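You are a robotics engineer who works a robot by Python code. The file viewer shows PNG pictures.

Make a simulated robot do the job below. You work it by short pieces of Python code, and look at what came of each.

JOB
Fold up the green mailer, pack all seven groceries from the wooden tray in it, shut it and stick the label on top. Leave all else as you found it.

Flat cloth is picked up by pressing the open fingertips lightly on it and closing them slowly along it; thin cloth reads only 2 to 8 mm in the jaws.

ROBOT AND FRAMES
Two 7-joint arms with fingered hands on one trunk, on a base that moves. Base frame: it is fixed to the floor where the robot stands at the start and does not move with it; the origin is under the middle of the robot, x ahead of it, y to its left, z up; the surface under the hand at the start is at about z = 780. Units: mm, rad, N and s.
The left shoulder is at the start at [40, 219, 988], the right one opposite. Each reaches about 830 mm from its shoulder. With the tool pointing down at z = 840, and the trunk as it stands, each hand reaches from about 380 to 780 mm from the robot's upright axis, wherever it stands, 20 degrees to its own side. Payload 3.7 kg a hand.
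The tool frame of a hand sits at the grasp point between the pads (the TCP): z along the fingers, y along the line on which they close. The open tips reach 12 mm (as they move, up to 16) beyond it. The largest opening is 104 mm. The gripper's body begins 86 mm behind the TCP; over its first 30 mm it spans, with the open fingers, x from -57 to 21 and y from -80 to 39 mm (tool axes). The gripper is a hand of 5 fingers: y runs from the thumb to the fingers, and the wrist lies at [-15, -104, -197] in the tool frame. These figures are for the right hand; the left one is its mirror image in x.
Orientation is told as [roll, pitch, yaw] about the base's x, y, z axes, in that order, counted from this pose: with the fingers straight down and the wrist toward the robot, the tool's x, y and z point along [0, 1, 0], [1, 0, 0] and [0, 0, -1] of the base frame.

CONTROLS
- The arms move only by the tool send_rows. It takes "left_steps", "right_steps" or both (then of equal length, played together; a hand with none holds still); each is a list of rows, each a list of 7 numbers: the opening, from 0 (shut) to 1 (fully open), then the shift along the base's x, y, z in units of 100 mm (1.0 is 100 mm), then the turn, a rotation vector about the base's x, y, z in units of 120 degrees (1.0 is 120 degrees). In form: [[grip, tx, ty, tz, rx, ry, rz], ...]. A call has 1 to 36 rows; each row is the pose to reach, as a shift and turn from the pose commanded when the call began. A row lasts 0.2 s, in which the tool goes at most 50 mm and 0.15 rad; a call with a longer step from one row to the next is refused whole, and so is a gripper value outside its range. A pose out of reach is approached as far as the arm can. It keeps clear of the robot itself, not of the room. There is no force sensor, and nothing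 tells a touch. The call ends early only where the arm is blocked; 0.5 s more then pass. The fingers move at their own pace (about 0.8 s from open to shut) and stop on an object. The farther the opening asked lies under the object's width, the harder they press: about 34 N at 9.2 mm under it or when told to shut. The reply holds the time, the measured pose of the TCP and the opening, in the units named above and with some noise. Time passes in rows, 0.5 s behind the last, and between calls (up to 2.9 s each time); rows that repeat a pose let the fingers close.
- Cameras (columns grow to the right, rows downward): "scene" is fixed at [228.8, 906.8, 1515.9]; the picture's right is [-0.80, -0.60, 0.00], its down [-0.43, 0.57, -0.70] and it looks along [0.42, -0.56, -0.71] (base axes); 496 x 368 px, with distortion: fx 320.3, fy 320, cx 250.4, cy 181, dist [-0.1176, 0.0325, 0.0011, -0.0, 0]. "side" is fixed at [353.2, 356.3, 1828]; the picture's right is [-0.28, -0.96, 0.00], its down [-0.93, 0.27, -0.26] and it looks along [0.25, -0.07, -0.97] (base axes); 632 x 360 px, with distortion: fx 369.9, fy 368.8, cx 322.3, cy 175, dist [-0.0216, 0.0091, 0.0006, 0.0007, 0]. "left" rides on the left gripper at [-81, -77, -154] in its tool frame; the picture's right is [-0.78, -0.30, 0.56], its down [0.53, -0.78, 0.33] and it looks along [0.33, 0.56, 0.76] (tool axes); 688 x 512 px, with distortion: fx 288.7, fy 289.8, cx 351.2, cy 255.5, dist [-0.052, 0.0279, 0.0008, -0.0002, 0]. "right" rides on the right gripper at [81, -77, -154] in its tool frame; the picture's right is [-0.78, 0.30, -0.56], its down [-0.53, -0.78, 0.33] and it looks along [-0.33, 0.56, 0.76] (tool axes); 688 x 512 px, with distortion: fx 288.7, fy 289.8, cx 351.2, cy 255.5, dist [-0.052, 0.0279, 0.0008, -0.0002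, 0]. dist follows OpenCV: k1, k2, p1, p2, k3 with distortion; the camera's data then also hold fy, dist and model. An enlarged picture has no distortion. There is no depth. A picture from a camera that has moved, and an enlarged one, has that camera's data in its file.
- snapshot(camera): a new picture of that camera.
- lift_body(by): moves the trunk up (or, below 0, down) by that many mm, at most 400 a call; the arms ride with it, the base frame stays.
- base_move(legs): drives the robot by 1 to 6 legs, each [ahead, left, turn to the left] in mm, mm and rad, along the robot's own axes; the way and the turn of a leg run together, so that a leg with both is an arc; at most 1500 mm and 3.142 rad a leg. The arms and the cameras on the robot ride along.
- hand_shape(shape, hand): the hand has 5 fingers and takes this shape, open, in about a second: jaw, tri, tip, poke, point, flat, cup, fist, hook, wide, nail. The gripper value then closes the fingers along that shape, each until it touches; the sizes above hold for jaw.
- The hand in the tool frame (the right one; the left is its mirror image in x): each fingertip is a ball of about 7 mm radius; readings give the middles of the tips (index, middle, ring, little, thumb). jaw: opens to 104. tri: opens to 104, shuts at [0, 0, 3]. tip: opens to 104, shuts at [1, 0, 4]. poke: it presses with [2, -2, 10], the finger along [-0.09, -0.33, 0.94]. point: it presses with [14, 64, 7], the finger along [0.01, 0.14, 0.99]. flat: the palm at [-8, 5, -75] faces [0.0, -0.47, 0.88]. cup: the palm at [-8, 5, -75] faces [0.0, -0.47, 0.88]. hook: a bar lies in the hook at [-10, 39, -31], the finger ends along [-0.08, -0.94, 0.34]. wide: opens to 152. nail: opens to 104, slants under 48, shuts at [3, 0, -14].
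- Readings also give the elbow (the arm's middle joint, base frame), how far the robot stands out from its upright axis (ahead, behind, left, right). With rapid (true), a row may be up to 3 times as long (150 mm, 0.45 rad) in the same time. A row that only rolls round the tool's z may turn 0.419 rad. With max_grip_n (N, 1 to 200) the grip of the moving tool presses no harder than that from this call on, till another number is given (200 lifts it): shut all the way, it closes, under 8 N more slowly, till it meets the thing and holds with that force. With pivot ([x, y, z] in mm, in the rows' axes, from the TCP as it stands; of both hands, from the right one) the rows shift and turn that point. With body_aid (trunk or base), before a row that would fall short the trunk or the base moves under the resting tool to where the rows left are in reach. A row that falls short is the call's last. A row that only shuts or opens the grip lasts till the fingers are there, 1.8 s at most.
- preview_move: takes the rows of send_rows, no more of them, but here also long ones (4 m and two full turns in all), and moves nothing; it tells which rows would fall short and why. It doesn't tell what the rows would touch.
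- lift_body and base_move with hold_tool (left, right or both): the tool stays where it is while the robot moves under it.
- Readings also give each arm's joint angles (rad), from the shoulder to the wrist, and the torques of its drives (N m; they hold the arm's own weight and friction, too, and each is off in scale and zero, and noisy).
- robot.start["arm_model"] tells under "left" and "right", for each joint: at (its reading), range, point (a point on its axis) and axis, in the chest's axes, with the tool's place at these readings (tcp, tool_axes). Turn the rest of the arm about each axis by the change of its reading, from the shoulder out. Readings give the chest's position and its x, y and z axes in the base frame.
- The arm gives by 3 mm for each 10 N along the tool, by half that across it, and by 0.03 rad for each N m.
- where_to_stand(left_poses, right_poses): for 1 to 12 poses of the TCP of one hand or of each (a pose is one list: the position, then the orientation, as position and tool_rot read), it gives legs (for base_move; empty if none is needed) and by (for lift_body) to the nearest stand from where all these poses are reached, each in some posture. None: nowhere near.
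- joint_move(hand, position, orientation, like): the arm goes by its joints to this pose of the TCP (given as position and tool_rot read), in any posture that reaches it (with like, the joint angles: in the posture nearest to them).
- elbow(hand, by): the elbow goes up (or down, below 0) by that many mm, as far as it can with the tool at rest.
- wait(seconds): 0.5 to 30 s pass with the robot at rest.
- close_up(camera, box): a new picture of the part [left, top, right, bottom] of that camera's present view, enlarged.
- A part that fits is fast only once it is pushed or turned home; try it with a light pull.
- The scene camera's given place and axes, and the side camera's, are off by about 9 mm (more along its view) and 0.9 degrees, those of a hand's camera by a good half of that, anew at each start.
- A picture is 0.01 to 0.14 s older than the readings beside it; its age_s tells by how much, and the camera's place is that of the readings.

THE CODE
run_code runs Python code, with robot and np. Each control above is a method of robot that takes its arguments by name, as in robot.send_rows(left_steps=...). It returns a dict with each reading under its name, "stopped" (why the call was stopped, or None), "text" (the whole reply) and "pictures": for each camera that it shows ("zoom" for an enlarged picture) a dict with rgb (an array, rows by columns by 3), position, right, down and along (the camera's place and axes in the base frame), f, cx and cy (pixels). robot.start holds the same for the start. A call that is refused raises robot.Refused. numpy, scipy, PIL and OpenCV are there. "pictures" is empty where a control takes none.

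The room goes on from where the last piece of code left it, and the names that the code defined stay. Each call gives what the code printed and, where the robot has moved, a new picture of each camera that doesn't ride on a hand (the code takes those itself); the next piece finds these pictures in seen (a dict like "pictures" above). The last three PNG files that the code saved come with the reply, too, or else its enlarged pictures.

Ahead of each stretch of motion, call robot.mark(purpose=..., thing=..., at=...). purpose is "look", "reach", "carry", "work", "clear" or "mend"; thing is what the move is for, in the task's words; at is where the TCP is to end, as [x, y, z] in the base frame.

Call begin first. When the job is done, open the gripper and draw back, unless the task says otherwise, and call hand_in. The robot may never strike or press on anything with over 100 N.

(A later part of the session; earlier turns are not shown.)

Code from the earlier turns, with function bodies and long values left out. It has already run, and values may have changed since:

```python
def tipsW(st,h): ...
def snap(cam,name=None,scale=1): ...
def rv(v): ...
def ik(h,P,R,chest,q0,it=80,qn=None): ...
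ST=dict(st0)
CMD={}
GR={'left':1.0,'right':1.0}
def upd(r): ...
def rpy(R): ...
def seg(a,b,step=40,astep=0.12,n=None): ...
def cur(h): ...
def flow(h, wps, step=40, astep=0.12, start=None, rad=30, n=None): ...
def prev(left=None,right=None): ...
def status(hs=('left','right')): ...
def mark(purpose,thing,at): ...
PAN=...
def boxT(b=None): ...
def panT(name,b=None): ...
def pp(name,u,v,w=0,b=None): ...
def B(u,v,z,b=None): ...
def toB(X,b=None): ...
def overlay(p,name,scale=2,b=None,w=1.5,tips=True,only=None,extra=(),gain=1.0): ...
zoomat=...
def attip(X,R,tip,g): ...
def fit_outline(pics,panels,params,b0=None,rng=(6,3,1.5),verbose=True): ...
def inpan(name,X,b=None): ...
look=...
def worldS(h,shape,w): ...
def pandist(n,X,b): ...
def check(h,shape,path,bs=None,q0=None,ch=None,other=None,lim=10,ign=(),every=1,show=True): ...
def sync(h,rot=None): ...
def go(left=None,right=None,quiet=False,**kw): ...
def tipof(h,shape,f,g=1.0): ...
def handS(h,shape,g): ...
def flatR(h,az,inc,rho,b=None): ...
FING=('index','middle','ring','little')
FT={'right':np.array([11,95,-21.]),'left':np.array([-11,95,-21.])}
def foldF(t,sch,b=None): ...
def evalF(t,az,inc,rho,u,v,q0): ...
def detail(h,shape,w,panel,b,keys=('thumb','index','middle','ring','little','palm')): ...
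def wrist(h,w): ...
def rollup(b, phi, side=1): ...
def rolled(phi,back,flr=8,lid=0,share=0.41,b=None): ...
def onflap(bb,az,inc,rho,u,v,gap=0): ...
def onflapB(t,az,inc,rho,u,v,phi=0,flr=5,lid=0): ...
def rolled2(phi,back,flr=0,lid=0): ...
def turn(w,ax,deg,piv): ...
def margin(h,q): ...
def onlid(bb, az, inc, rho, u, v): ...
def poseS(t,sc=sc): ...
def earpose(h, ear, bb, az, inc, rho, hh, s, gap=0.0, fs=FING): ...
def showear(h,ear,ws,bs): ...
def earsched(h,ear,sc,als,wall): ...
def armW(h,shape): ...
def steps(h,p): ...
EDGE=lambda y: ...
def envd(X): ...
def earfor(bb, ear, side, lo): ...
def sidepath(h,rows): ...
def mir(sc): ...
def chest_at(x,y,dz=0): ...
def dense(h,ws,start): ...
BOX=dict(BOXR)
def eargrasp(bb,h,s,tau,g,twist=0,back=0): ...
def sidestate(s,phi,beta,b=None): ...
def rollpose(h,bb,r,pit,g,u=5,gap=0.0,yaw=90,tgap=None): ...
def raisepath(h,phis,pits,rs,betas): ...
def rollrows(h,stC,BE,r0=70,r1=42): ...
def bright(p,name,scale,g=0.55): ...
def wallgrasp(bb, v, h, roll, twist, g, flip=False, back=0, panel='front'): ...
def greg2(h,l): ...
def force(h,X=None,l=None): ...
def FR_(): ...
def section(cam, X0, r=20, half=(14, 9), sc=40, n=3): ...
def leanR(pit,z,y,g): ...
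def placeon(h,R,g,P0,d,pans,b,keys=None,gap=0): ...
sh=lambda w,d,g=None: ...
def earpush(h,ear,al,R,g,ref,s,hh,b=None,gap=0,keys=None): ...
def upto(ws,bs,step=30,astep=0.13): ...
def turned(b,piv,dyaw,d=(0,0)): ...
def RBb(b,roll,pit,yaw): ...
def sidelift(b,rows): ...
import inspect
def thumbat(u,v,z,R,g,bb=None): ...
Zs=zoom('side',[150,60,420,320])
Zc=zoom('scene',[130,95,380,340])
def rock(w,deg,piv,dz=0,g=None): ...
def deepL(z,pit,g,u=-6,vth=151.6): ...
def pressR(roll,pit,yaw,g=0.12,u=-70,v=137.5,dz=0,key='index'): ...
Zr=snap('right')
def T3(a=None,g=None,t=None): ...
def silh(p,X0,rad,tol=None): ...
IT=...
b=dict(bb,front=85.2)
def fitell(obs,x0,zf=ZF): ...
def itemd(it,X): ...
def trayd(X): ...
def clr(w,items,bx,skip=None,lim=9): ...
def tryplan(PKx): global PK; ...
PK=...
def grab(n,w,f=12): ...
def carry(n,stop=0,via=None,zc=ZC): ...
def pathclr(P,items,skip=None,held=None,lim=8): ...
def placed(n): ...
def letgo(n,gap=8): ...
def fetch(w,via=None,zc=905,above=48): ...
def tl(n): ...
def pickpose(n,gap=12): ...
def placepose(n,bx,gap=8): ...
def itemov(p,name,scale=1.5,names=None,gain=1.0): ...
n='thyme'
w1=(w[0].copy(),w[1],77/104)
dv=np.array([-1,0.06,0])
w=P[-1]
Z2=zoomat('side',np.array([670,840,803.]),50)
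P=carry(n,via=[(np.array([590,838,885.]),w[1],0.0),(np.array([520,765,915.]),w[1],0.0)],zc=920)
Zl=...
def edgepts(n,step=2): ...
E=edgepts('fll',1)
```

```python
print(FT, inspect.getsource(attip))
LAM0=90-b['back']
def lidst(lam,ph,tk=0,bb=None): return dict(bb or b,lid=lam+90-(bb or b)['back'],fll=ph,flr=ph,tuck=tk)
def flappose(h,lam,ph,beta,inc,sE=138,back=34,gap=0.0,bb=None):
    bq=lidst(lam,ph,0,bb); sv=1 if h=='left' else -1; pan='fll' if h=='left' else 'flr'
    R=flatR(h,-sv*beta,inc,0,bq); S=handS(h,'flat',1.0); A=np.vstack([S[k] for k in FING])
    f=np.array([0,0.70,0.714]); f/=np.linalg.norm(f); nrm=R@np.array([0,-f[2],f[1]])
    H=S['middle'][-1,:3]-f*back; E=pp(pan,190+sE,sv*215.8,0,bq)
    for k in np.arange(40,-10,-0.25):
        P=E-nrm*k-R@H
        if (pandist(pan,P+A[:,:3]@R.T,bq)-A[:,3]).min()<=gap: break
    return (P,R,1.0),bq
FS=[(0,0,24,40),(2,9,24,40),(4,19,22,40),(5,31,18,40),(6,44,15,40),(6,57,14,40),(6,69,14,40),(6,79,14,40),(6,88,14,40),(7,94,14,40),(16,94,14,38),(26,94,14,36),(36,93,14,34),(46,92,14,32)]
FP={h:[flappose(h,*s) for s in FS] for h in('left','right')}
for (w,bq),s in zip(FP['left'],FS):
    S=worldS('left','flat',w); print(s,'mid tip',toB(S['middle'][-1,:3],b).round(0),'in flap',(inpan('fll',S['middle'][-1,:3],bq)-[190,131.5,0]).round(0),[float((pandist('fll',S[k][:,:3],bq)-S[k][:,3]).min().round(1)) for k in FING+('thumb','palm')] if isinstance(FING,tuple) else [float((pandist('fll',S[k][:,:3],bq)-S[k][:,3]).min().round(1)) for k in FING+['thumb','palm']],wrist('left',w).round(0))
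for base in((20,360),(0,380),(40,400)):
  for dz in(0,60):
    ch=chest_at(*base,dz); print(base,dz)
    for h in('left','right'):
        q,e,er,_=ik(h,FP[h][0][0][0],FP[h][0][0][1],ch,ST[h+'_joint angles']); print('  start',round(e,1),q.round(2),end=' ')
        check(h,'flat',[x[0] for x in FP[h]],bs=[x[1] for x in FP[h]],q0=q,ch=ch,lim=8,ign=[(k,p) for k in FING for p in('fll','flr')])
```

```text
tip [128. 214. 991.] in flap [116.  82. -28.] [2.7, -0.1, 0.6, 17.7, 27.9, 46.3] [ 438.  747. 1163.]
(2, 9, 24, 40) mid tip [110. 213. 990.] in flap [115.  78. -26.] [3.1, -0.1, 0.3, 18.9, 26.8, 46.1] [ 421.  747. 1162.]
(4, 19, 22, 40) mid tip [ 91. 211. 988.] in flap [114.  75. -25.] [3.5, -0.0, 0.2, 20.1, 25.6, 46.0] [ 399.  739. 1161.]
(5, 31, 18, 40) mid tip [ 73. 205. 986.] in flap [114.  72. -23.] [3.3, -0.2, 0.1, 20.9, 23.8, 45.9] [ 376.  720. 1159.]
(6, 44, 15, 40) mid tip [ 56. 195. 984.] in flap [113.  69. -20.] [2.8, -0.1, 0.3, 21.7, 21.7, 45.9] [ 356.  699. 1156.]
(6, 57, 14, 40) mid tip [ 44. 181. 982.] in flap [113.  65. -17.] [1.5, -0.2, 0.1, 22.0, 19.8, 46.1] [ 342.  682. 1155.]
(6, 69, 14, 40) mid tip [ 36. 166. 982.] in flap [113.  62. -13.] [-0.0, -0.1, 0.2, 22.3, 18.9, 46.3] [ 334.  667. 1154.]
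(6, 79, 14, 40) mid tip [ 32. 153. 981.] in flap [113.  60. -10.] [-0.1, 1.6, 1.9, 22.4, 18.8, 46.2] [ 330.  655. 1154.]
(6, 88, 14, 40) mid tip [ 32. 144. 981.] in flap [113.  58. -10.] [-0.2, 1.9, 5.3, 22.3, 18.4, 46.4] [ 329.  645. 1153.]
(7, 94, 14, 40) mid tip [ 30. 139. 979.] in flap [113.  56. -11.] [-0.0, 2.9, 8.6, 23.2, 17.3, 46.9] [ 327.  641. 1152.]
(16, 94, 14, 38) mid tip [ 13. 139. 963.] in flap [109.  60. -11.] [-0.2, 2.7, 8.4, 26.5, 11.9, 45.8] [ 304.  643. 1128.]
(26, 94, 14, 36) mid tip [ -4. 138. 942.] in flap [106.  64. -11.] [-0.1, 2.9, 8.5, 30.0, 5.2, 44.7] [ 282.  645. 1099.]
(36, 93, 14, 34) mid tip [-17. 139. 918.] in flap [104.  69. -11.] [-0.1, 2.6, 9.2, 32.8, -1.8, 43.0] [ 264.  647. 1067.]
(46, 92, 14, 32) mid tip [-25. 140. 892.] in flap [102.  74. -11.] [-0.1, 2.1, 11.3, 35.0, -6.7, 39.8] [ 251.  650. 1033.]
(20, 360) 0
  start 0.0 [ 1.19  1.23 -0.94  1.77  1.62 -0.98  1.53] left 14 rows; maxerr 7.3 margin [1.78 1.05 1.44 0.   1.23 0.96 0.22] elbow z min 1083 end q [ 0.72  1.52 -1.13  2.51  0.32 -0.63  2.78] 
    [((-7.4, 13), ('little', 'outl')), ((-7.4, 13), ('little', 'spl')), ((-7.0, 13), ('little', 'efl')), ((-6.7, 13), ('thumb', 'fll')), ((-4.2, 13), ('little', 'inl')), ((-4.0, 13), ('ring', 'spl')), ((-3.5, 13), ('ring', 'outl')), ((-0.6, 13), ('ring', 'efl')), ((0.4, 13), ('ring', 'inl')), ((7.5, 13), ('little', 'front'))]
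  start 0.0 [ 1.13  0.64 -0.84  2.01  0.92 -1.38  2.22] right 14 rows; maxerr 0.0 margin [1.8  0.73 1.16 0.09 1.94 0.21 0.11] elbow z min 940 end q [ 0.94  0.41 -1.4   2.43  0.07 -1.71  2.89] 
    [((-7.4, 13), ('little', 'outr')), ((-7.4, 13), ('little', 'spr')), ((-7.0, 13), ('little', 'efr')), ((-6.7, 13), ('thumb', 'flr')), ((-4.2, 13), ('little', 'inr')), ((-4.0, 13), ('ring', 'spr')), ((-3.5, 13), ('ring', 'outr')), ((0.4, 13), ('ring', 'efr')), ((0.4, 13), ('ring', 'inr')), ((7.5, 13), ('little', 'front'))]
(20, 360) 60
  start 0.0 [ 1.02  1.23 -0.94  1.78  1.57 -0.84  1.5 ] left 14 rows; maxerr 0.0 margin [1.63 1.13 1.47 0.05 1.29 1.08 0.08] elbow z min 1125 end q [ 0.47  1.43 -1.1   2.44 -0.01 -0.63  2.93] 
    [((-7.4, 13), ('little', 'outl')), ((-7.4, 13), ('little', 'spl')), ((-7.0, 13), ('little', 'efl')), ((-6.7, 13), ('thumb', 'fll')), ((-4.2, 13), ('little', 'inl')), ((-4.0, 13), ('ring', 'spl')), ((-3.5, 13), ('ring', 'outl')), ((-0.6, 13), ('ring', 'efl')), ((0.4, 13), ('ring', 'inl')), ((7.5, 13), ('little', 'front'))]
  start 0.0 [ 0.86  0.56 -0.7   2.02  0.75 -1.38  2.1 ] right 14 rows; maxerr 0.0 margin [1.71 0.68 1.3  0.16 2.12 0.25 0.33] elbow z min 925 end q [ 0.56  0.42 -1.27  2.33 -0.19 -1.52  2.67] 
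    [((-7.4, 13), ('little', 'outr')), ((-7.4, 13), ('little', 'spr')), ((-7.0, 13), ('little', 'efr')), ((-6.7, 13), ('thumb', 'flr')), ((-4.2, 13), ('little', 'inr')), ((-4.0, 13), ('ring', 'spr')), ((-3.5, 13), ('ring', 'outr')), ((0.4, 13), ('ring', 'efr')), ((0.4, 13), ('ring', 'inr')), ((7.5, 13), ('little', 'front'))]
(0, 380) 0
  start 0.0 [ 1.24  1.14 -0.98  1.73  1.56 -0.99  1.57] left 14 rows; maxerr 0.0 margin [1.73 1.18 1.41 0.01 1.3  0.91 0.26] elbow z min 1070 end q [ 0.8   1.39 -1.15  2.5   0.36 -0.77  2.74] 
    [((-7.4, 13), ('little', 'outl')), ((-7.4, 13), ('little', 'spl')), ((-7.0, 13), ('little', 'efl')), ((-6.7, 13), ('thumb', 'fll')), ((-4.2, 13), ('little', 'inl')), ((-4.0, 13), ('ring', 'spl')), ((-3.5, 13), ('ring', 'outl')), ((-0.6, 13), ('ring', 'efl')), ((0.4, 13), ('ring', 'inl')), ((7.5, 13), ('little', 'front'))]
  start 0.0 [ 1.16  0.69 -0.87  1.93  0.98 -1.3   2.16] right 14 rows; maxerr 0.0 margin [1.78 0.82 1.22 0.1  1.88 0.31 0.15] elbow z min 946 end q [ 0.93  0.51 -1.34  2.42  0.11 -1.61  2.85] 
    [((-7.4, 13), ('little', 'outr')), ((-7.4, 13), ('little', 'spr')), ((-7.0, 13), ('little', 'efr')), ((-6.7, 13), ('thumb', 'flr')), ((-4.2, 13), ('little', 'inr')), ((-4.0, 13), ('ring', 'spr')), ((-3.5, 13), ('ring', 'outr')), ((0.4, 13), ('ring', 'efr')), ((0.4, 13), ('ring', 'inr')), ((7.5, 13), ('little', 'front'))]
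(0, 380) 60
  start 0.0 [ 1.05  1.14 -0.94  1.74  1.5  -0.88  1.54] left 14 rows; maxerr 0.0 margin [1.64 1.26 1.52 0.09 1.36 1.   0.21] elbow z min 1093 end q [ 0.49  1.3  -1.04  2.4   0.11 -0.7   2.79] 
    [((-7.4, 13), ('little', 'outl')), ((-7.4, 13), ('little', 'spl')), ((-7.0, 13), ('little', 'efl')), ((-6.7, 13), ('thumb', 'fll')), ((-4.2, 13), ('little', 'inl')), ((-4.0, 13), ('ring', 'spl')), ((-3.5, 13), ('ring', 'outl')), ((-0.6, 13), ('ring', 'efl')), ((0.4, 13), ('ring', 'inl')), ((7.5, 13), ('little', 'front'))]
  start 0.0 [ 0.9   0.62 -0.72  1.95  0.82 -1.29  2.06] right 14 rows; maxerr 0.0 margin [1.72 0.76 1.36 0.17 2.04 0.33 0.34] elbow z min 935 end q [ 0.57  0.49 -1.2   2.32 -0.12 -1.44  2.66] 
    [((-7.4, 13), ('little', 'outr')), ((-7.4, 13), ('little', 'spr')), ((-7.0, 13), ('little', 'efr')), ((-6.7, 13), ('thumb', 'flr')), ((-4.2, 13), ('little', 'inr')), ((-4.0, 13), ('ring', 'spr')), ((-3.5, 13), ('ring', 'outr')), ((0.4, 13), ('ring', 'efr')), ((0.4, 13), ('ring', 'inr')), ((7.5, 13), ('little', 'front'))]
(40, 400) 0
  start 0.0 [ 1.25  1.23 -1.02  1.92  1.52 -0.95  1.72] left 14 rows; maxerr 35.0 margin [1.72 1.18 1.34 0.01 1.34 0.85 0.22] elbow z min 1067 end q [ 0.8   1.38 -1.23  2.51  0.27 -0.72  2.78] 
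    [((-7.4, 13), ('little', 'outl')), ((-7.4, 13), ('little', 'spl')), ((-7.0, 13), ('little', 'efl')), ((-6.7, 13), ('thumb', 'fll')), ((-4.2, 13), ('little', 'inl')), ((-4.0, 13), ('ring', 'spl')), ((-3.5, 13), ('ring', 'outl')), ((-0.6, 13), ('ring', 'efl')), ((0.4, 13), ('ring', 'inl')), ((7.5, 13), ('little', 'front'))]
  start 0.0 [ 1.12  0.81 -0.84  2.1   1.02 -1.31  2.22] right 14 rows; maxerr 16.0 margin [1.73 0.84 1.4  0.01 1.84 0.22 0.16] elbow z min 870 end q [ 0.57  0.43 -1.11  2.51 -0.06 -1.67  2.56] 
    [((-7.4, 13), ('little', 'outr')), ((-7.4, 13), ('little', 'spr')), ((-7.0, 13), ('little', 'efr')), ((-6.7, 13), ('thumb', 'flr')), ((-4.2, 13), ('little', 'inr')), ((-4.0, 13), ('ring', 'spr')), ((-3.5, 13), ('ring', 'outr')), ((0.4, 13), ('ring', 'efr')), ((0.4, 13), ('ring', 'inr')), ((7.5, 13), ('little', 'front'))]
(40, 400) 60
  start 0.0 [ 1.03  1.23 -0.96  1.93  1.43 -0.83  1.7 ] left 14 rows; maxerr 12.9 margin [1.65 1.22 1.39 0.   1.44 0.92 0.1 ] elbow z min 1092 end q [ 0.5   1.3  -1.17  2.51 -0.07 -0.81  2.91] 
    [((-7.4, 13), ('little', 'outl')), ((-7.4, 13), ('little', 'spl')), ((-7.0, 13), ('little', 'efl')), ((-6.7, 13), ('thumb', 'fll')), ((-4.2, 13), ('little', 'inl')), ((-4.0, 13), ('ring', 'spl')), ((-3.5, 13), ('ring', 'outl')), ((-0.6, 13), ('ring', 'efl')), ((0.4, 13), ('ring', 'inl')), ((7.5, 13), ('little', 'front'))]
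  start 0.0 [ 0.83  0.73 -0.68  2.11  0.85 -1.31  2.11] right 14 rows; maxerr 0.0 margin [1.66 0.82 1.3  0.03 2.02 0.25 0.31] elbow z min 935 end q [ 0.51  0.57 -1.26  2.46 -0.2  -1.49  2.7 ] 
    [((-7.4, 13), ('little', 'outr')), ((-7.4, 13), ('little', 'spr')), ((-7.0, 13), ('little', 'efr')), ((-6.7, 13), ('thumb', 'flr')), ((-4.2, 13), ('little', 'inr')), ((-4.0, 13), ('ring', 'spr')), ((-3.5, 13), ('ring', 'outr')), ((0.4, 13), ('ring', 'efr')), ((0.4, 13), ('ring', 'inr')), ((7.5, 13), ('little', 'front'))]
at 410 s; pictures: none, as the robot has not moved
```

```python
fdir=np.array([0,0.70,0.714]); fdir/=np.linalg.norm(fdir); fn=np.array([0,-fdir[2],fdir[1]])
def flappose(h,lam,ph,az,tilt,inc,s,d,gap=0.0,bb=None,ref=0):
    # ref: how far behind the middle fingertip the point lies that sits at (s,d) of the flap
    bq=lidst(lam,ph,0,bb); sv=1 if h=='left' else -1; pan='fll' if h=='left' else 'flr'
    R=flatR(h,-sv*az,inc,0,bq)@rv([np.radians(tilt),0,0]); S=handS(h,'flat',1.0); A=np.vstack([S[k] for k in FING])
    nrm=-sv*boxT(bq)[1][:,1]; H=S['middle'][-1,:3]-fdir*ref; E=pp(pan,190+s,sv*(131.5+d),0,bq)
    for k in np.arange(60,-10,-0.25):
        P=E-nrm*k-R@H
        if (pandist(pan,P+A[:,:3]@R.T,bq)-A[:,3]).min()<=gap: break
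    return (P,R,1.0),bq
FS=[(0,0,26,0,44,138,84.3,34),(2,9,26,0,44,138,84.3,34),(4,19,24,0,44,138,84.3,34),(5,31,20,0,45,138,84.3,34),(6,44,16,0,46,139,84.3,34),(6,57,13,2,47,141,84.3,34),(6,69,10,5,48,144,84.3,34),(6,79,7,8,49,147,84.3,34),
(6,88,4,11,50,123,62,0),(7,94,2,14,51,124,61,0),(16,94,0,16,53,125,60,0),(26,94,0,17,55,126,60,0),(36,93,0,18,56,126,60,0),(46,92,0,18,56,126,60,0)]
def flappath(h,FS,bb=None): return [flappose(h,*s[:7],bb=bb,ref=s[7]) for s in FS]
FP={h:flappath(h,FS) for h in('left','right')}
for (w,bq),s in zip(FP['left'],FS):
    S=worldS('left','flat',w); print(s[:2],'mid tip',toB(S['middle'][-1,:3],b).round(0),'in flap',[(inpan('fll',S[k][-1,:3],bq)-[190,131.5,0]).round(0).tolist() for k in('index','middle','ring')],[float((pandist('fll',S[k][:,:3],bq)-S[k][:,3]).min().round(1)) for k in list(FING)+['thumb']],wrist('left',w).round(0))
for base,dz in(((20,360),0),((0,380),0),((-20,380),0),((0,380),60)):
    ch=chest_at(*base,dz); print(base,dz)
    for h in('left','right'):
        q,e,er,_=ik(h,FP[h][0][0][0],FP[h][0][0][1],ch,ST[h+'_joint angles']); print('  start',round(e,1),q.round(2),end=' ')
        check(h,'flat',[x[0] for x in FP[h]],bs=[x[1] for x in FP[h]],q0=q,ch=ch,lim=8,ign=[(k,p) for k in FING for p in('fll','flr')])
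```

```text
(0, 0) mid tip [123. 215. 989.] in flap [[136.0, 80.0, -29.0], [114.0, 84.0, -22.0], [106.0, 92.0, -3.0]] [0.6, -0.0, 1.2, 24.6, 26.2] [ 447.  750. 1176.]
(2, 9) mid tip [105. 215. 988.] in flap [[135.0, 75.0, -28.0], [114.0, 81.0, -21.0], [106.0, 92.0, -3.0]] [1.0, -0.0, 1.1, 25.9, 25.1] [ 429.  750. 1175.]
(4, 19) mid tip [ 86. 212. 987.] in flap [[134.0, 72.0, -26.0], [113.0, 78.0, -20.0], [106.0, 92.0, -3.0]] [1.5, -0.2, 1.0, 26.7, 23.9] [ 407.  741. 1173.]
(5, 31) mid tip [ 68. 206. 984.] in flap [[133.0, 68.0, -25.0], [112.0, 76.0, -19.0], [106.0, 92.0, -4.0]] [2.0, -0.2, 1.3, 27.3, 21.9] [ 388.  722. 1174.]
(6, 44) mid tip [ 51. 196. 982.] in flap [[133.0, 64.0, -22.0], [112.0, 73.0, -17.0], [107.0, 92.0, -5.0]] [2.4, -0.2, 1.5, 27.8, 20.0] [ 370.  698. 1176.]
(6, 57) mid tip [ 38. 182. 982.] in flap [[134.0, 60.0, -18.0], [114.0, 70.0, -14.0], [109.0, 91.0, -6.0]] [2.7, -0.0, 1.1, 28.4, 19.8] [ 360.  683. 1180.]
(6, 69) mid tip [ 29. 166. 984.] in flap [[137.0, 57.0, -13.0], [117.0, 68.0, -10.0], [112.0, 90.0, -6.0]] [1.7, -0.1, 0.2, 28.9, 21.0] [ 355.  670. 1185.]
(6, 79) mid tip [ 24. 152. 987.] in flap [[139.0, 55.0, -10.0], [119.0, 67.0, -8.0], [115.0, 89.0, -7.0]] [1.4, -0.2, 0.6, 29.6, 23.0] [ 354.  661. 1190.]
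(6, 88) mid tip [ 26. 142. 990.] in flap [[142.0, 50.0, -9.0], [123.0, 62.0, -8.0], [119.0, 85.0, -10.0]] [0.7, -0.0, 1.7, 26.0, 24.5] [ 359.  655. 1196.]
(7, 94) mid tip [ 25. 136. 990.] in flap [[143.0, 47.0, -9.0], [124.0, 60.0, -8.0], [121.0, 83.0, -12.0]] [0.1, -0.0, 3.8, 25.1, 23.8] [ 362.  657. 1197.]
(16, 94) mid tip [  9. 136. 978.] in flap [[141.0, 43.0, -9.0], [125.0, 59.0, -8.0], [126.0, 82.0, -12.0]] [0.6, -0.0, 3.3, 22.1, 16.3] [ 352.  661. 1190.]
(26, 94) mid tip [ -8. 136. 961.] in flap [[138.0, 40.0, -9.0], [126.0, 59.0, -8.0], [132.0, 81.0, -12.0]] [0.5, -0.0, 3.4, 18.0, 6.7] [ 343.  666. 1178.]
(36, 93) mid tip [-22. 137. 941.] in flap [[134.0, 38.0, -9.0], [126.0, 60.0, -8.0], [136.0, 80.0, -12.0]] [0.9, -0.0, 3.1, 13.9, 2.1] [ 335.  672. 1160.]
(46, 92) mid tip [-32. 138. 919.] in flap [[130.0, 37.0, -10.0], [126.0, 60.0, -8.0], [139.0, 78.0, -11.0]] [1.3, -0.0, 2.7, 12.6, 1.4] [ 325.  673. 1137.]
(20, 360) 0
  start 0.0 [ 1.27  1.21 -0.99  1.73  1.67 -1.08  1.49] left 14 rows; maxerr 0.0 margin [1.64 1.13 1.52 0.2  1.18 0.82 0.67] elbow z min 1090 end q [ 1.16  1.43 -1.05  2.32  1.5  -0.97  2.3 ] 
    [((-1.4, 13), ('thumb', 'tuck')), ((0.3, 13), ('thumb', 'lid')), ((1.4, 13), ('thumb', 'fll'))]
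  start 0.0 [ 1.28  0.7  -0.99  1.97  1.08 -1.32  2.24] right 14 rows; maxerr 0.0 margin [1.62 0.81 1.5  0.2  1.78 0.33 0.  ] elbow z min 995 end q [ 1.12  0.45 -1.02  2.32  0.86 -1.66  3.  ] 
    [((-1.4, 13), ('thumb', 'tuck')), ((0.3, 13), ('thumb', 'lid')), ((1.4, 13), ('thumb', 'flr'))]
(0, 380) 0
  start 0.0 [ 1.31  1.12 -1.03  1.68  1.62 -1.08  1.53] left 14 rows; maxerr 0.0 margin [1.6  1.25 1.49 0.24 1.24 0.8  0.63] elbow z min 1088 end q [ 1.2   1.31 -1.07  2.27  1.44 -1.02  2.36] 
    [((-1.4, 13), ('thumb', 'tuck')), ((0.3, 13), ('thumb', 'lid')), ((1.4, 13), ('thumb', 'fll'))]
  start 0.0 [ 1.31  0.74 -1.03  1.89  1.13 -1.25  2.16] right 14 rows; maxerr 0.0 margin [1.59 0.89 1.48 0.23 1.73 0.41 0.03] elbow z min 1019 end q [ 1.19  0.57 -1.08  2.28  0.93 -1.52  2.97] 
    [((-1.4, 13), ('thumb', 'tuck')), ((0.3, 13), ('thumb', 'lid')), ((1.4, 13), ('thumb', 'flr'))]
(-20, 380) 0
  start 0.0 [ 1.32  1.06 -1.03  1.59  1.61 -1.1   1.49] left 14 rows; maxerr 0.0 margin [1.6  1.3  1.5  0.32 1.25 0.8  0.66] elbow z min 1085 end q [ 1.2   1.26 -1.07  2.2   1.44 -1.04  2.33] 
    [((-1.4, 13), ('thumb', 'tuck')), ((0.3, 13), ('thumb', 'lid')), ((1.4, 13), ('thumb', 'fll'))]
  start 0.0 [ 1.33  0.71 -1.04  1.81  1.14 -1.23  2.11] right 14 rows; maxerr 0.0 margin [1.58 0.89 1.47 0.3  1.72 0.46 0.08] elbow z min 1023 end q [ 1.2   0.57 -1.08  2.21  0.94 -1.48  2.92] 
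    [((-1.4, 13), ('thumb', 'tuck')), ((0.3, 13), ('thumb', 'lid')), ((1.4, 13), ('thumb', 'flr'))]
(0, 380) 60
  start 0.0 [ 1.11  1.12 -0.96  1.7   1.55 -0.98  1.49] left 14 rows; maxerr 0.0 margin [1.84 1.26 1.55 0.25 1.31 0.89 0.64] elbow z min 1120 end q [ 0.94  1.3  -1.02  2.26  1.27 -0.91  2.36] 
    [((-1.4, 13), ('thumb', 'tuck')), ((0.3, 13), ('thumb', 'lid')), ((1.4, 13), ('thumb', 'fll'))]
  start 0.0 [ 1.05  0.7  -0.88  1.92  0.97 -1.26  2.09] right 14 rows; maxerr 0.0 margin [1.9  0.83 1.61 0.24 1.9  0.37 0.2 ] elbow z min 995 end q [ 0.85  0.51 -0.95  2.28  0.69 -1.55  2.8 ] 
    [((-1.4, 13), ('thumb', 'tuck')), ((0.3, 13), ('thumb', 'lid')), ((1.4, 13), ('thumb', 'flr'))]
at 410 s; pictures: none, as the robot has not moved
```

```python
FS=FS[:8]+[(6,88,4,12,50,123,62,0),(7,94,2,15,50,124,61,0),(16,94,2,19,51,125,60,0),(26,94,2,23,52,126,60,0),(36,93,2,26,52,126,59,0),(46,92,2,27,52,126,58,0)]
FP={h:flappath(h,FS) for h in('left','right')}
def tuckpose(lam,ph,pit,r,g=None,yaw=8,v0=-10,bb=None,fg=0.0):
    bq=lidst(lam,88,ph,bb); R=RBb(bq,0,pit,yaw); n=-panT('tuck',bq)[1][:,2]
    def mk(g): return placeon('right',R,g,pp('tuck',380+r,v0,0,bq)+n*30-R@tipof('right','jaw','thumb',g),-n,['tuck'],bq,keys=['thumb'])
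    if g is None:
        for g in np.arange(1,0.15,-0.01):
            w=mk(g); S=worldS('right','jaw',w)
            if min((pandist('lid',S[k][:,:3],bq)-S[k][:,3]).min() for k in FING)<=fg: break
    return mk(g),bq
TS=[(46,0,4,66,1),(46,12,2,65,1),(47,26,-2,64,1),(48,41,-7,63,1),(50,56,-13,61,1),(52,71,-20,59,0.95),(55,85,-28,57,0.9),(58,97,-36,56,0.85),(62,102,-40,55,None),(66,102,-40,54,None),(70,101,-40,53,None)]
TP=[tuckpose(*s) for s in TS]
for (w,bq),s in zip(TP,TS):
    S=worldS('right','jaw',w); print(s,round(w[2],2),'thumb',toB(S['thumb'][-1,:3],b).round(0),'tuck tip',toB(pp('tuck',460,0,0,bq),b).round(0),'mid in lid',inpan('lid',S['middle'][-1,:3],bq).round(0),'thumb link',(pandist('tuck',S['thumb'][:,:3],bq)-S['thumb'][:,3]).argmin(),len(S['thumb']),wrist('right',w).round(0))
def backstop(az=-80,inc=58,v=15,z=826,gap=0.5,bb=None):
    bq=lidst(50,88,0,bb); R=flatR('left',az,inc,0,bq)@rv([np.radians(8),0,0]); S=handS('left','flat',1.0); A=np.vstack([S[k] for k in FING]); Uu=boxT(bq)[1][:,0]
    for k in np.arange(50,-10,-0.25):
        P=B(100+k,v,z,bq)-R@S['middle'][-1,:3]
        if (pandist('back',P+A[:,:3]@R.T,bq)-A[:,3]).min()<=gap: break
    return (P,R,1.0)
wB=backstop(-88); S=worldS('left','flat',wB); print({k:(float((pandist('back',v[:,:3],b)-v[:,3]).min().round(1)),float((pandist('lid',v[:,:3],lidst(40,88))-v[:,3]).min().round(1))) for k,v in S.items()},wrist('left',wB).round(0))
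for base,dz in(((0,430),0),((-10,410),40),((10,450),40)):
    ch=chest_at(*base,dz); print(base,dz)
    for h in('left','right'):
        q,e,er,_=ik(h,FP[h][0][0][0],FP[h][0][0][1],ch,ST[h+'_joint angles'])
        tr=check(h,'flat',[x[0] for x in FP[h]],bs=[x[1] for x in FP[h]],q0=q,ch=ch,lim=8,ign=[(k,p) for k in FING for p in('fll','flr')])
    q,e,er,_=ik('right',TP[0][0][0],TP[0][0][1],ch,tr[-1][0]); check('right','jaw',[x[0] for x in TP],bs=[x[1] for x in TP],q0=q,ch=ch,lim=5,ign=[('thumb','tuck')])
    q,e,er,_=ik('left',wB[0],wB[1],ch,ST['left_joint angles']); print('backstop',round(e,1),round(margin('left',q),2),q.round(2))
```

```text
(46, 0, 4, 66, 1) 1 thumb [ -77.  -10. 1059.] tuck tip [ -94.    0. 1062.] mid in lid [354.  -5. -84.] thumb link 19 20 [ 394.  437. 1260.]
(46, 12, 2, 65, 1) 1 thumb [ -86.  -10. 1048.] tuck tip [-104.    0. 1049.] mid in lid [356.  -4. -73.] thumb link 19 20 [ 378.  437. 1249.]
(47, 26, -2, 64, 1) 1 thumb [ -97.  -10. 1031.] tuck tip [-115.    0. 1027.] mid in lid [356.  -4. -62.] thumb link 19 20 [ 354.  436. 1229.]
(48, 41, -7, 63, 1) 1 thumb [-103.  -10. 1012.] tuck tip [-121.    0. 1003.] mid in lid [354.  -5. -53.] thumb link 19 20 [ 330.  434. 1204.]
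(50, 56, -13, 61, 1) 1 thumb [-106.  -10.  988.] tuck tip [-122.    0.  974.] mid in lid [349.  -5. -48.] thumb link 19 20 [ 308.  433. 1172.]
(52, 71, -20, 59, 0.95) 0.95 thumb [-104.  -10.  967.] tuck tip [-116.    0.  948.] mid in lid [346.  -6. -42.] thumb link 19 20 [ 287.  430. 1138.]
(55, 85, -28, 57, 0.9) 0.9 thumb [-99. -10. 946.] tuck tip [-106.    0.  922.] mid in lid [343.  -8. -39.] thumb link 19 20 [ 267.  427. 1098.]
(58, 97, -36, 56, 0.85) 0.85 thumb [-92. -10. 928.] tuck tip [-94.  -0. 903.] mid in lid [341.  -9. -38.] thumb link 19 20 [ 251.  425. 1058.]
(62, 102, -40, 55, None) 0.54 thumb [-91. -10. 913.] tuck tip [-89.   0. 887.] mid in lid [349. -13. -10.] thumb link 18 19 [ 232.  423. 1022.]
(66, 102, -40, 54, None) 0.55 thumb [-93. -10. 901.] tuck tip [-90.   0. 873.] mid in lid [344. -13.  -9.] thumb link 18 19 [ 230.  423. 1010.]
(70, 101, -40, 53, None) 0.56 thumb [-95. -10. 888.] tuck tip [-90.   0. 860.] mid in lid [340. -13.  -9.] thumb link 18 19 [228. 423. 998.]
{'index': (9.5, 10.0), 'middle': (9.7, 11.9), 'ring': (9.5, 11.3), 'little': (0.4, 5.0), 'thumb': (21.4, 17.7), 'palm': (15.7, 14.5), 'wrist': (90.8, 53.7), 'cam': (166.5, 119.3)} [ 638.  621. 1056.]
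(0, 430) 0
left 14 rows; maxerr 0.0 margin [1.57 1.26 1.48 0.24 1.35 0.75 0.52] elbow z min 1081 end q [ 1.11  1.3  -1.06  2.27  1.5  -0.83  2.24] 
    []
right 14 rows; maxerr 0.0 margin [1.55 1.11 1.45 0.14 1.61 0.53 0.21] elbow z min 1035 end q [ 1.1   0.97 -1.03  2.38  1.08 -1.09  2.72] 
    []
right 11 rows; maxerr 0.0 margin [0.97 0.42 0.4  0.28 1.44 0.15 0.72] elbow z min 1161 end q [ 1.76  0.02 -2.16  2.21  0.28 -1.86  2.28] 
    [((-0.8, 10), ('index', 'lid')), ((0.3, 10), ('middle', 'lid')), ((3.9, 10), ('ring', 'lid'))]
backstop 0.0 0.33 [ 1.39  0.21 -1.22  0.53  1.82 -1.68  0.24]
(-10, 410) 40
left 14 rows; maxerr 0.0 margin [1.72 1.24 1.5  0.31 1.35 0.84 0.6 ] elbow z min 1108 end q [ 0.97  1.33 -1.05  2.21  1.5  -0.74  2.1 ] 
    []
right 14 rows; maxerr 0.0 margin [1.76 1.   1.54 0.19 1.75 0.48 0.26] elbow z min 1019 end q [ 0.88  0.83 -0.93  2.32  0.92 -1.15  2.66] 
    []
right 11 rows; maxerr 0.0 margin [1.08 0.37 0.37 0.41 1.54 0.17 0.74] elbow z min 1161 end q [ 1.63 -0.03 -2.2   2.07  0.2  -1.84  2.26] 
    [((-0.8, 10), ('index', 'lid')), ((0.3, 10), ('middle', 'lid')), ((3.9, 10), ('ring', 'lid'))]
backstop 2.7 0.3 [ 1.3   0.17 -1.    0.41  1.57 -1.7   0.13]
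(10, 450) 40
left 14 rows; maxerr 0.0 margin [1.71 1.31 1.48 0.2  1.46 0.76 0.44] elbow z min 1099 end q [ 0.97  1.25 -1.05  2.32  1.29 -0.78  2.34] 
    []
right 14 rows; maxerr 0.0 margin [1.73 1.18 1.51 0.11 1.65 0.56 0.25] elbow z min 1055 end q [ 0.9   1.05 -0.98  2.4   1.   -1.    2.65] 
    []
right 11 rows; maxerr 0.0 margin [1.05 0.47 0.33 0.26 1.52 0.09 0.73] elbow z min 1155 end q [ 1.61  0.06 -2.24  2.22  0.12 -1.91  2.27] 
    [((-0.8, 10), ('index', 'lid')), ((0.3, 10), ('middle', 'lid')), ((3.9, 10), ('ring', 'lid'))]
backstop 0.0 0.41 [ 1.31  0.2  -1.21  0.58  1.79 -1.6   0.26]
at 410 s; pictures: none, as the robot has not moved
```

```python
BASE=np.array([0,425.]); dB=np.r_[BASE-np.array(ST['robot x, y, heading'][:2]),0]; print(dB)
V_=boxT(b)[1][:,1]; U_=boxT(b)[1][:,0]
preL=sh(FP['left'][0][0],V_*34+U_*8); preR=sh(FP['right'][0][0],-V_*34+U_*8)
tgt=sh(preL,-dB); print(tgt[0],np.degrees(rpy(tgt[1])).round(0),np.degrees(rpy(preR[1])).round(0))
w0=cur('left'); g0=(69+9)/104; w0=(w0[0],w0[1],g0)
wa=sh(w0,(-4,0,50)); wb=(np.array([510,500,925.]),w0[1],g0); mids=seg(wb,tgt,n=10)
wc=(np.array([510,680,965.]),mids[3][1],0.9); wd_=(np.array([600,830,1010.]),mids[7][1],1.0)
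P=flow('left',[wa,wb,wc,wd_,tgt],start=w0,step=45,rad=26)
tr=check('left','jaw',P,bs=b,lim=14,ign=('goods','tray','floor','table')); print(pathclr(P[:4],IT,n,None,lim=6))
if prev(left=P):
    letgo(n,9); mark('clear','thyme',tgt[0]); go(left=P)
    Zs_=zoomat('side',B(0,0,800,b),120); itemov(Zs_,'a.png',1.6,gain=1.6)
```

```text
[-103.4 -142.2    0. ]
[ 673.55496655  791.75601693 1038.15725006] [-55.  29.  26.] [ 55.  29. -31.]
left 14 rows; maxerr 0.0 margin [1.44 0.47 0.93 0.18 1.25 0.27 1.22] elbow z min 1070 end q [ 1.34  1.08 -1.06  1.66  1.6  -1.07  1.55] 
    [((6.4, 0), ('middle', 'lid')), ((9.2, 0), ('middle', 'back'))]
{}
every row is in reach
left meas [ 674.   794.6 1038.5] meas-cmd [0.4 2.8 0.3] rot err [-0.002  0.002  0.002] w 97.9 q [ 1.35  1.08 -1.06  1.66  1.6  -1.08  1.56] elbow [310.4, 1055.4, 1085.1]
at 415 s; pictures: scene, side, a.png
```

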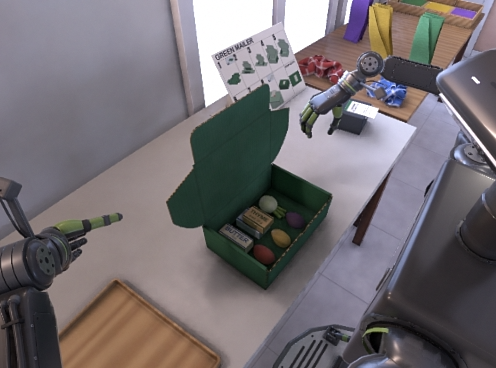

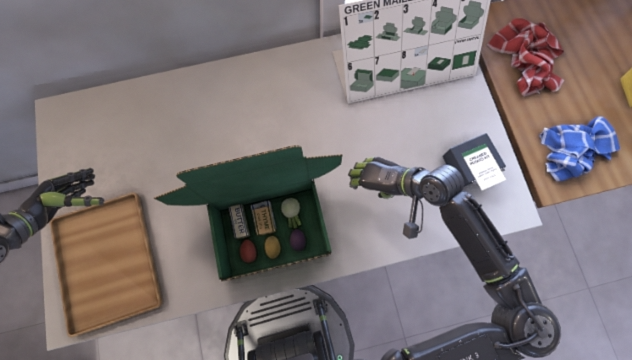

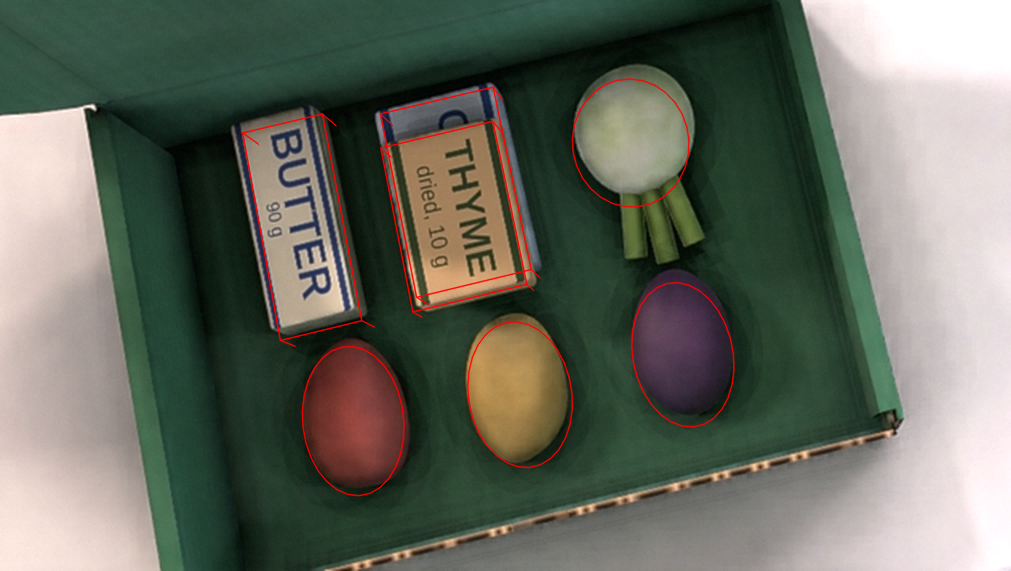

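```python
mark('reach','lid flaps of the green mailer',preL[0])
r=upd(robot.hand_shape(shape='flat',hand='left')); GR['left']=1.0; print(r['left_fingertips'])
r=upd(robot.base_move(legs=[[float(dB[0]),float(dB[1]),0]])); print(r['stopped'],r['robot x, y, heading'])
sync('left'); sync('right')
S=worldS('right','flat',(CMD['right'][0],CMD['right'][1],1.0)); print('R flat clearance',min((pandist(p,v[:,:3],b)-v[:,3]).min() for v in S.values() for p in PAN).round(0),{k:round(float(min((envd(v[:,:3])[k]-v[:,3]).min() for v in S.values()))) for k in('disp','table')})
r=upd(robot.hand_shape(shape='flat',hand='right')); GR['right']=1.0; print(r['right_fingertips']); sync('right'); status()
b=look(dict(b,x=b['x']+3.5),['x','y','yaw','lid','back'],rng=(8,6,3,1.5),panels=['floor','front','back','lid','tuck','fll','flr','outl','outr'])
b=fit_outline([Zs,Zc,Zl,Zr],['lid','tuck','fll','flr'],['fll','flr','tuck','lid'],dict(b,fll=0,flr=0,tuck=0),rng=(4,2,1.5))
overlay(Zl,'l.png',1.5,b=b)
```

```text
[[-11.4, 92.4, -20.3], [9.9, 103.1, -15.6], [32.4, 95.0, -20.9], [53.7, 71.6, -30.8], [-46.8, 52.8, -44.7]]
None [-0.7, 425.7, -0.012]
sync left [ 567.9  650.8 1037.9] meas-cmd [-0.5  1.2 -0.1] rot [-0.001  0.002 -0.003] fit 1.97
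sync right [409.6  51.9 949.5] meas-cmd [-0.3  0.3 -0. ] rot [-0.008 -0.006  0.001] fit 1.14
R flat clearance 156.0 {'disp': 192, 'table': 186}
[[11.3, 92.4, -21.5], [-9.8, 102.3, -15.6], [-32.3, 93.4, -20.1], [-53.1, 70.7, -30.6], [45.8, 53.0, -46.1]]
sync right [409.6  51.9 949.5] meas-cmd [-0.5 -0.1  0.2] rot [ 0.002 -0.003 -0.001] fit 1.36
left meas [ 567.6  652.4 1037.4] meas-cmd [-0.3  1.6 -0.5] rot err [-0.001  0.002  0.   ] w 0.0 q [ 1.35  1.08 -1.06  1.66  1.59 -1.09  1.56] elbow [203.6, 913.2, 1085.3]
right meas [409.1  51.8 949.7] meas-cmd [-0.5 -0.1  0.2] rot err [0. 0. 0.] w 96.3 q [ 1.44  1.56 -1.36  1.85  2.04 -1.06 -0.71] elbow [58.6, -112.4, 1112.5]
571 pts, med res 0.77 {'x': 505.8, 'y': 461.6, 'yaw': -2.5, 'lid': 0.5, 'back': 88.7}
327 pts, med res 0.64 {'fll': 0.1, 'flr': -0.1, 'tuck': -0.9, 'lid': 0.7}
at 419 s; pictures: scene, side, a.png, b.png, l.png
```

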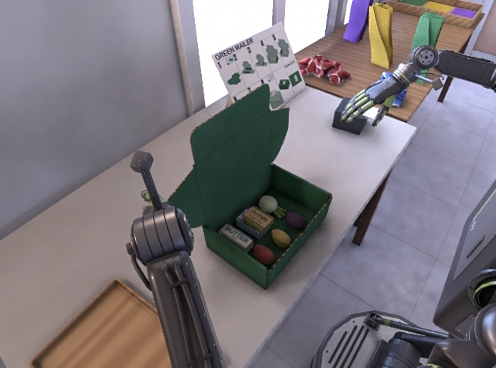

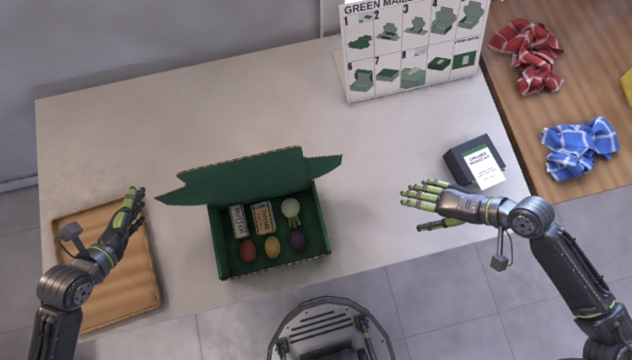

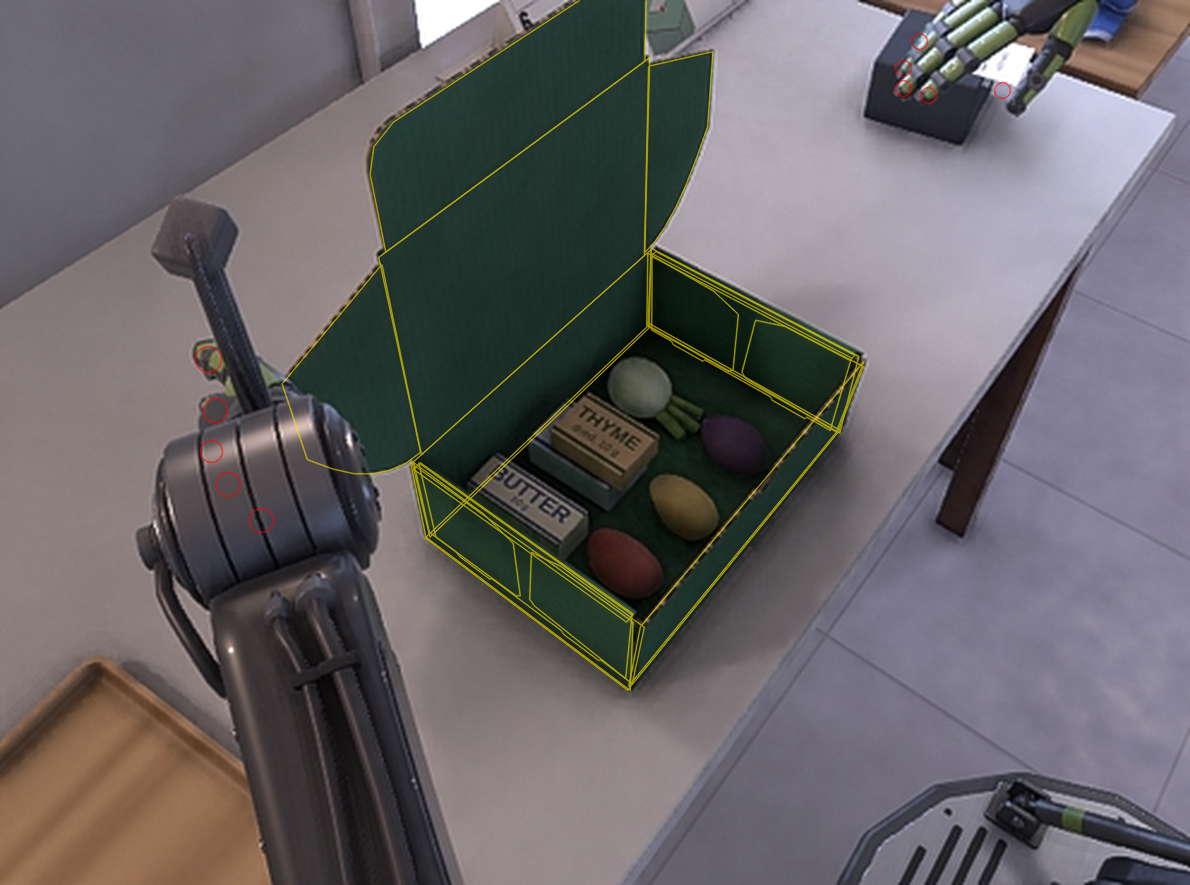

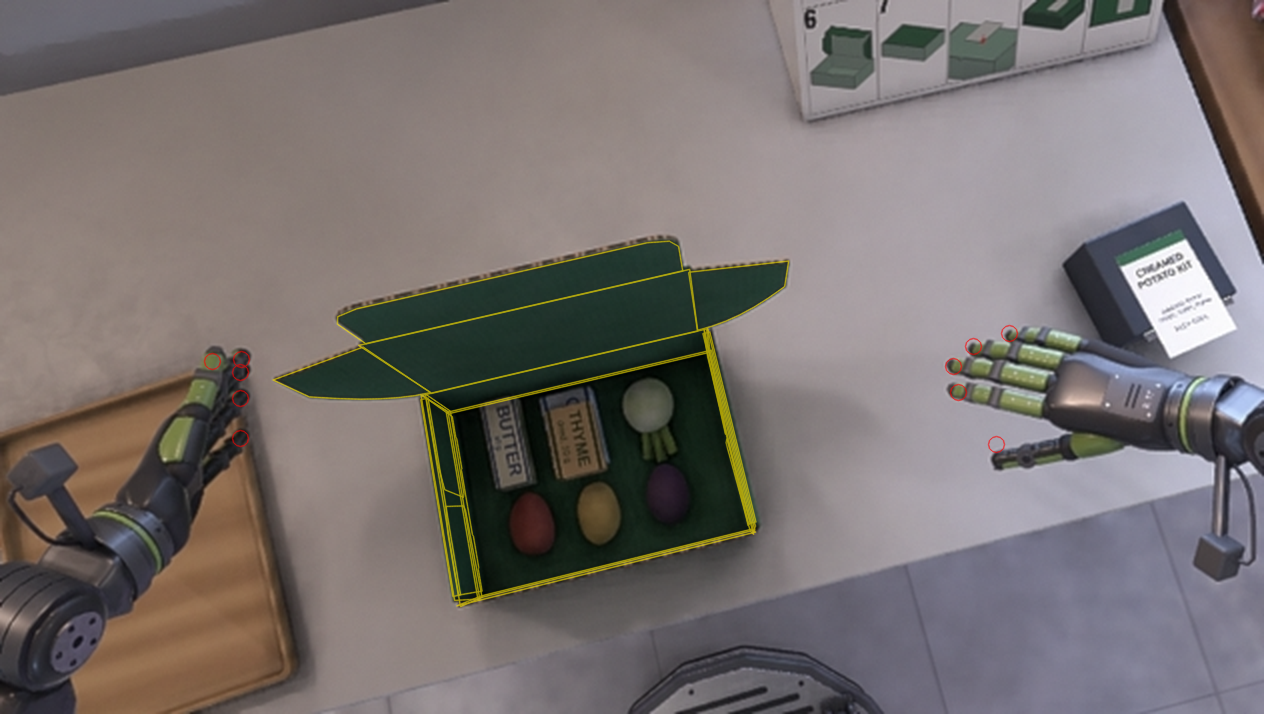

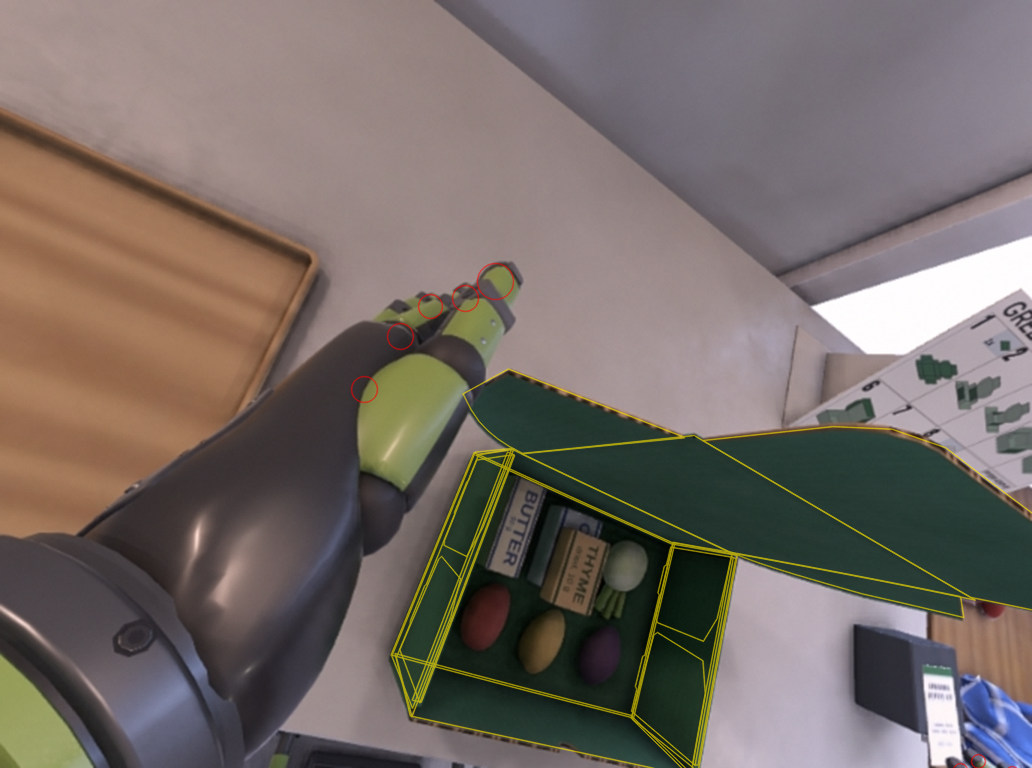

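```python
b=dict(b,fll=0,flr=0,tuck=0); BOX.update(b); V_=boxT(b)[1][:,1]; U_=boxT(b)[1][:,0]
FP={h:flappath(h,FS) for h in('left','right')}
aL=sh(FP['left'][0][0],V_*4+U_*3); aR=sh(FP['right'][0][0],-V_*4+U_*3)
PRa=flow('right',[sh(aR,-V_*45-U_*10),aR],step=42,astep=0.14)
PLa=seg(cur('left'),aL,n=4); PLa=[cur('left')]*(len(PRa)-4)+PLa
trR=check('right','flat',PRa,bs=b,lim=8)
check('right','flat',[x[0] for x in FP['right']],bs=[x[1] for x in FP['right']],q0=trR[-1][0],lim=8,ign=[(k,p) for k in FING for p in('fll','flr')])
check('left','flat',[x[0] for x in FP['left']],bs=[x[1] for x in FP['left']],lim=8,ign=[(k,p) for k in FING for p in('fll','flr')])
if prev(left=PLa+[x[0] for x in FP['left']],right=PRa+[x[0] for x in FP['right']]):
    mark('reach','lid flaps of the green mailer',aR[0]); go(left=PLa,right=PRa)
    print(ST['left_fingertips'],ST['right_fingertips'])
    look(b,[]); overlay(Zr,'r.png',1.5,b=b)
```

```text
right 16 rows; maxerr 0.0 margin [1.33 1.03 1.13 0.62 0.84 0.96 0.9 ] elbow z min 1110 end q [ 1.63  0.94 -1.44  1.86  1.36 -0.97  2.1 ] 
    [((3.6, 15), ('index', 'flr')), ((4.2, 15), ('middle', 'flr')), ((5.5, 15), ('ring', 'flr'))]
right 14 rows; maxerr 0.0 margin [1.27 1.17 1.11 0.15 1.51 0.74 0.11] elbow z min 1092 end q [ 1.45  1.02 -1.41  2.36  1.09 -0.91  2.84] 
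    []
left 14 rows; maxerr 0.0 margin [1.55 1.27 1.46 0.26 1.33 0.76 0.53] elbow z min 1080 end q [ 1.14  1.3  -1.07  2.25  1.52 -0.84  2.22] 
    []
every row is in reach
left meas [ 566.8  621.1 1037.6] meas-cmd [-0.2  1.4 -0.6] rot err [0.    0.001 0.002] w 0.0 q [ 1.37  1.03 -1.08  1.71  1.53 -1.08  1.67] elbow [219.1, 903.3, 1085.7]
right meas [ 553.3  299.8 1037.5] meas-cmd [ 0.   0.9 -0.7] rot err [-0.002  0.002  0.001] w 0.3 q [ 1.63  0.95 -1.43  1.87  1.36 -0.98  2.09] elbow [235.4, -44.1, 1126.8]
[[-11.2, 92.8, -21.0], [11.3, 106.7, -19.5], [31.6, 97.4, -24.2], [55.4, 73.4, -33.0], [-39.9, 56.1, -46.9]] [[10.4, 94.2, -20.7], [-11.4, 106.2, -19.0], [-33.4, 97.7, -24.1], [-55.2, 75.3, -36.0], [40.2, 56.0, -46.5]]
at 423 s; pictures: scene, side, a.png, b.png, r.png
```

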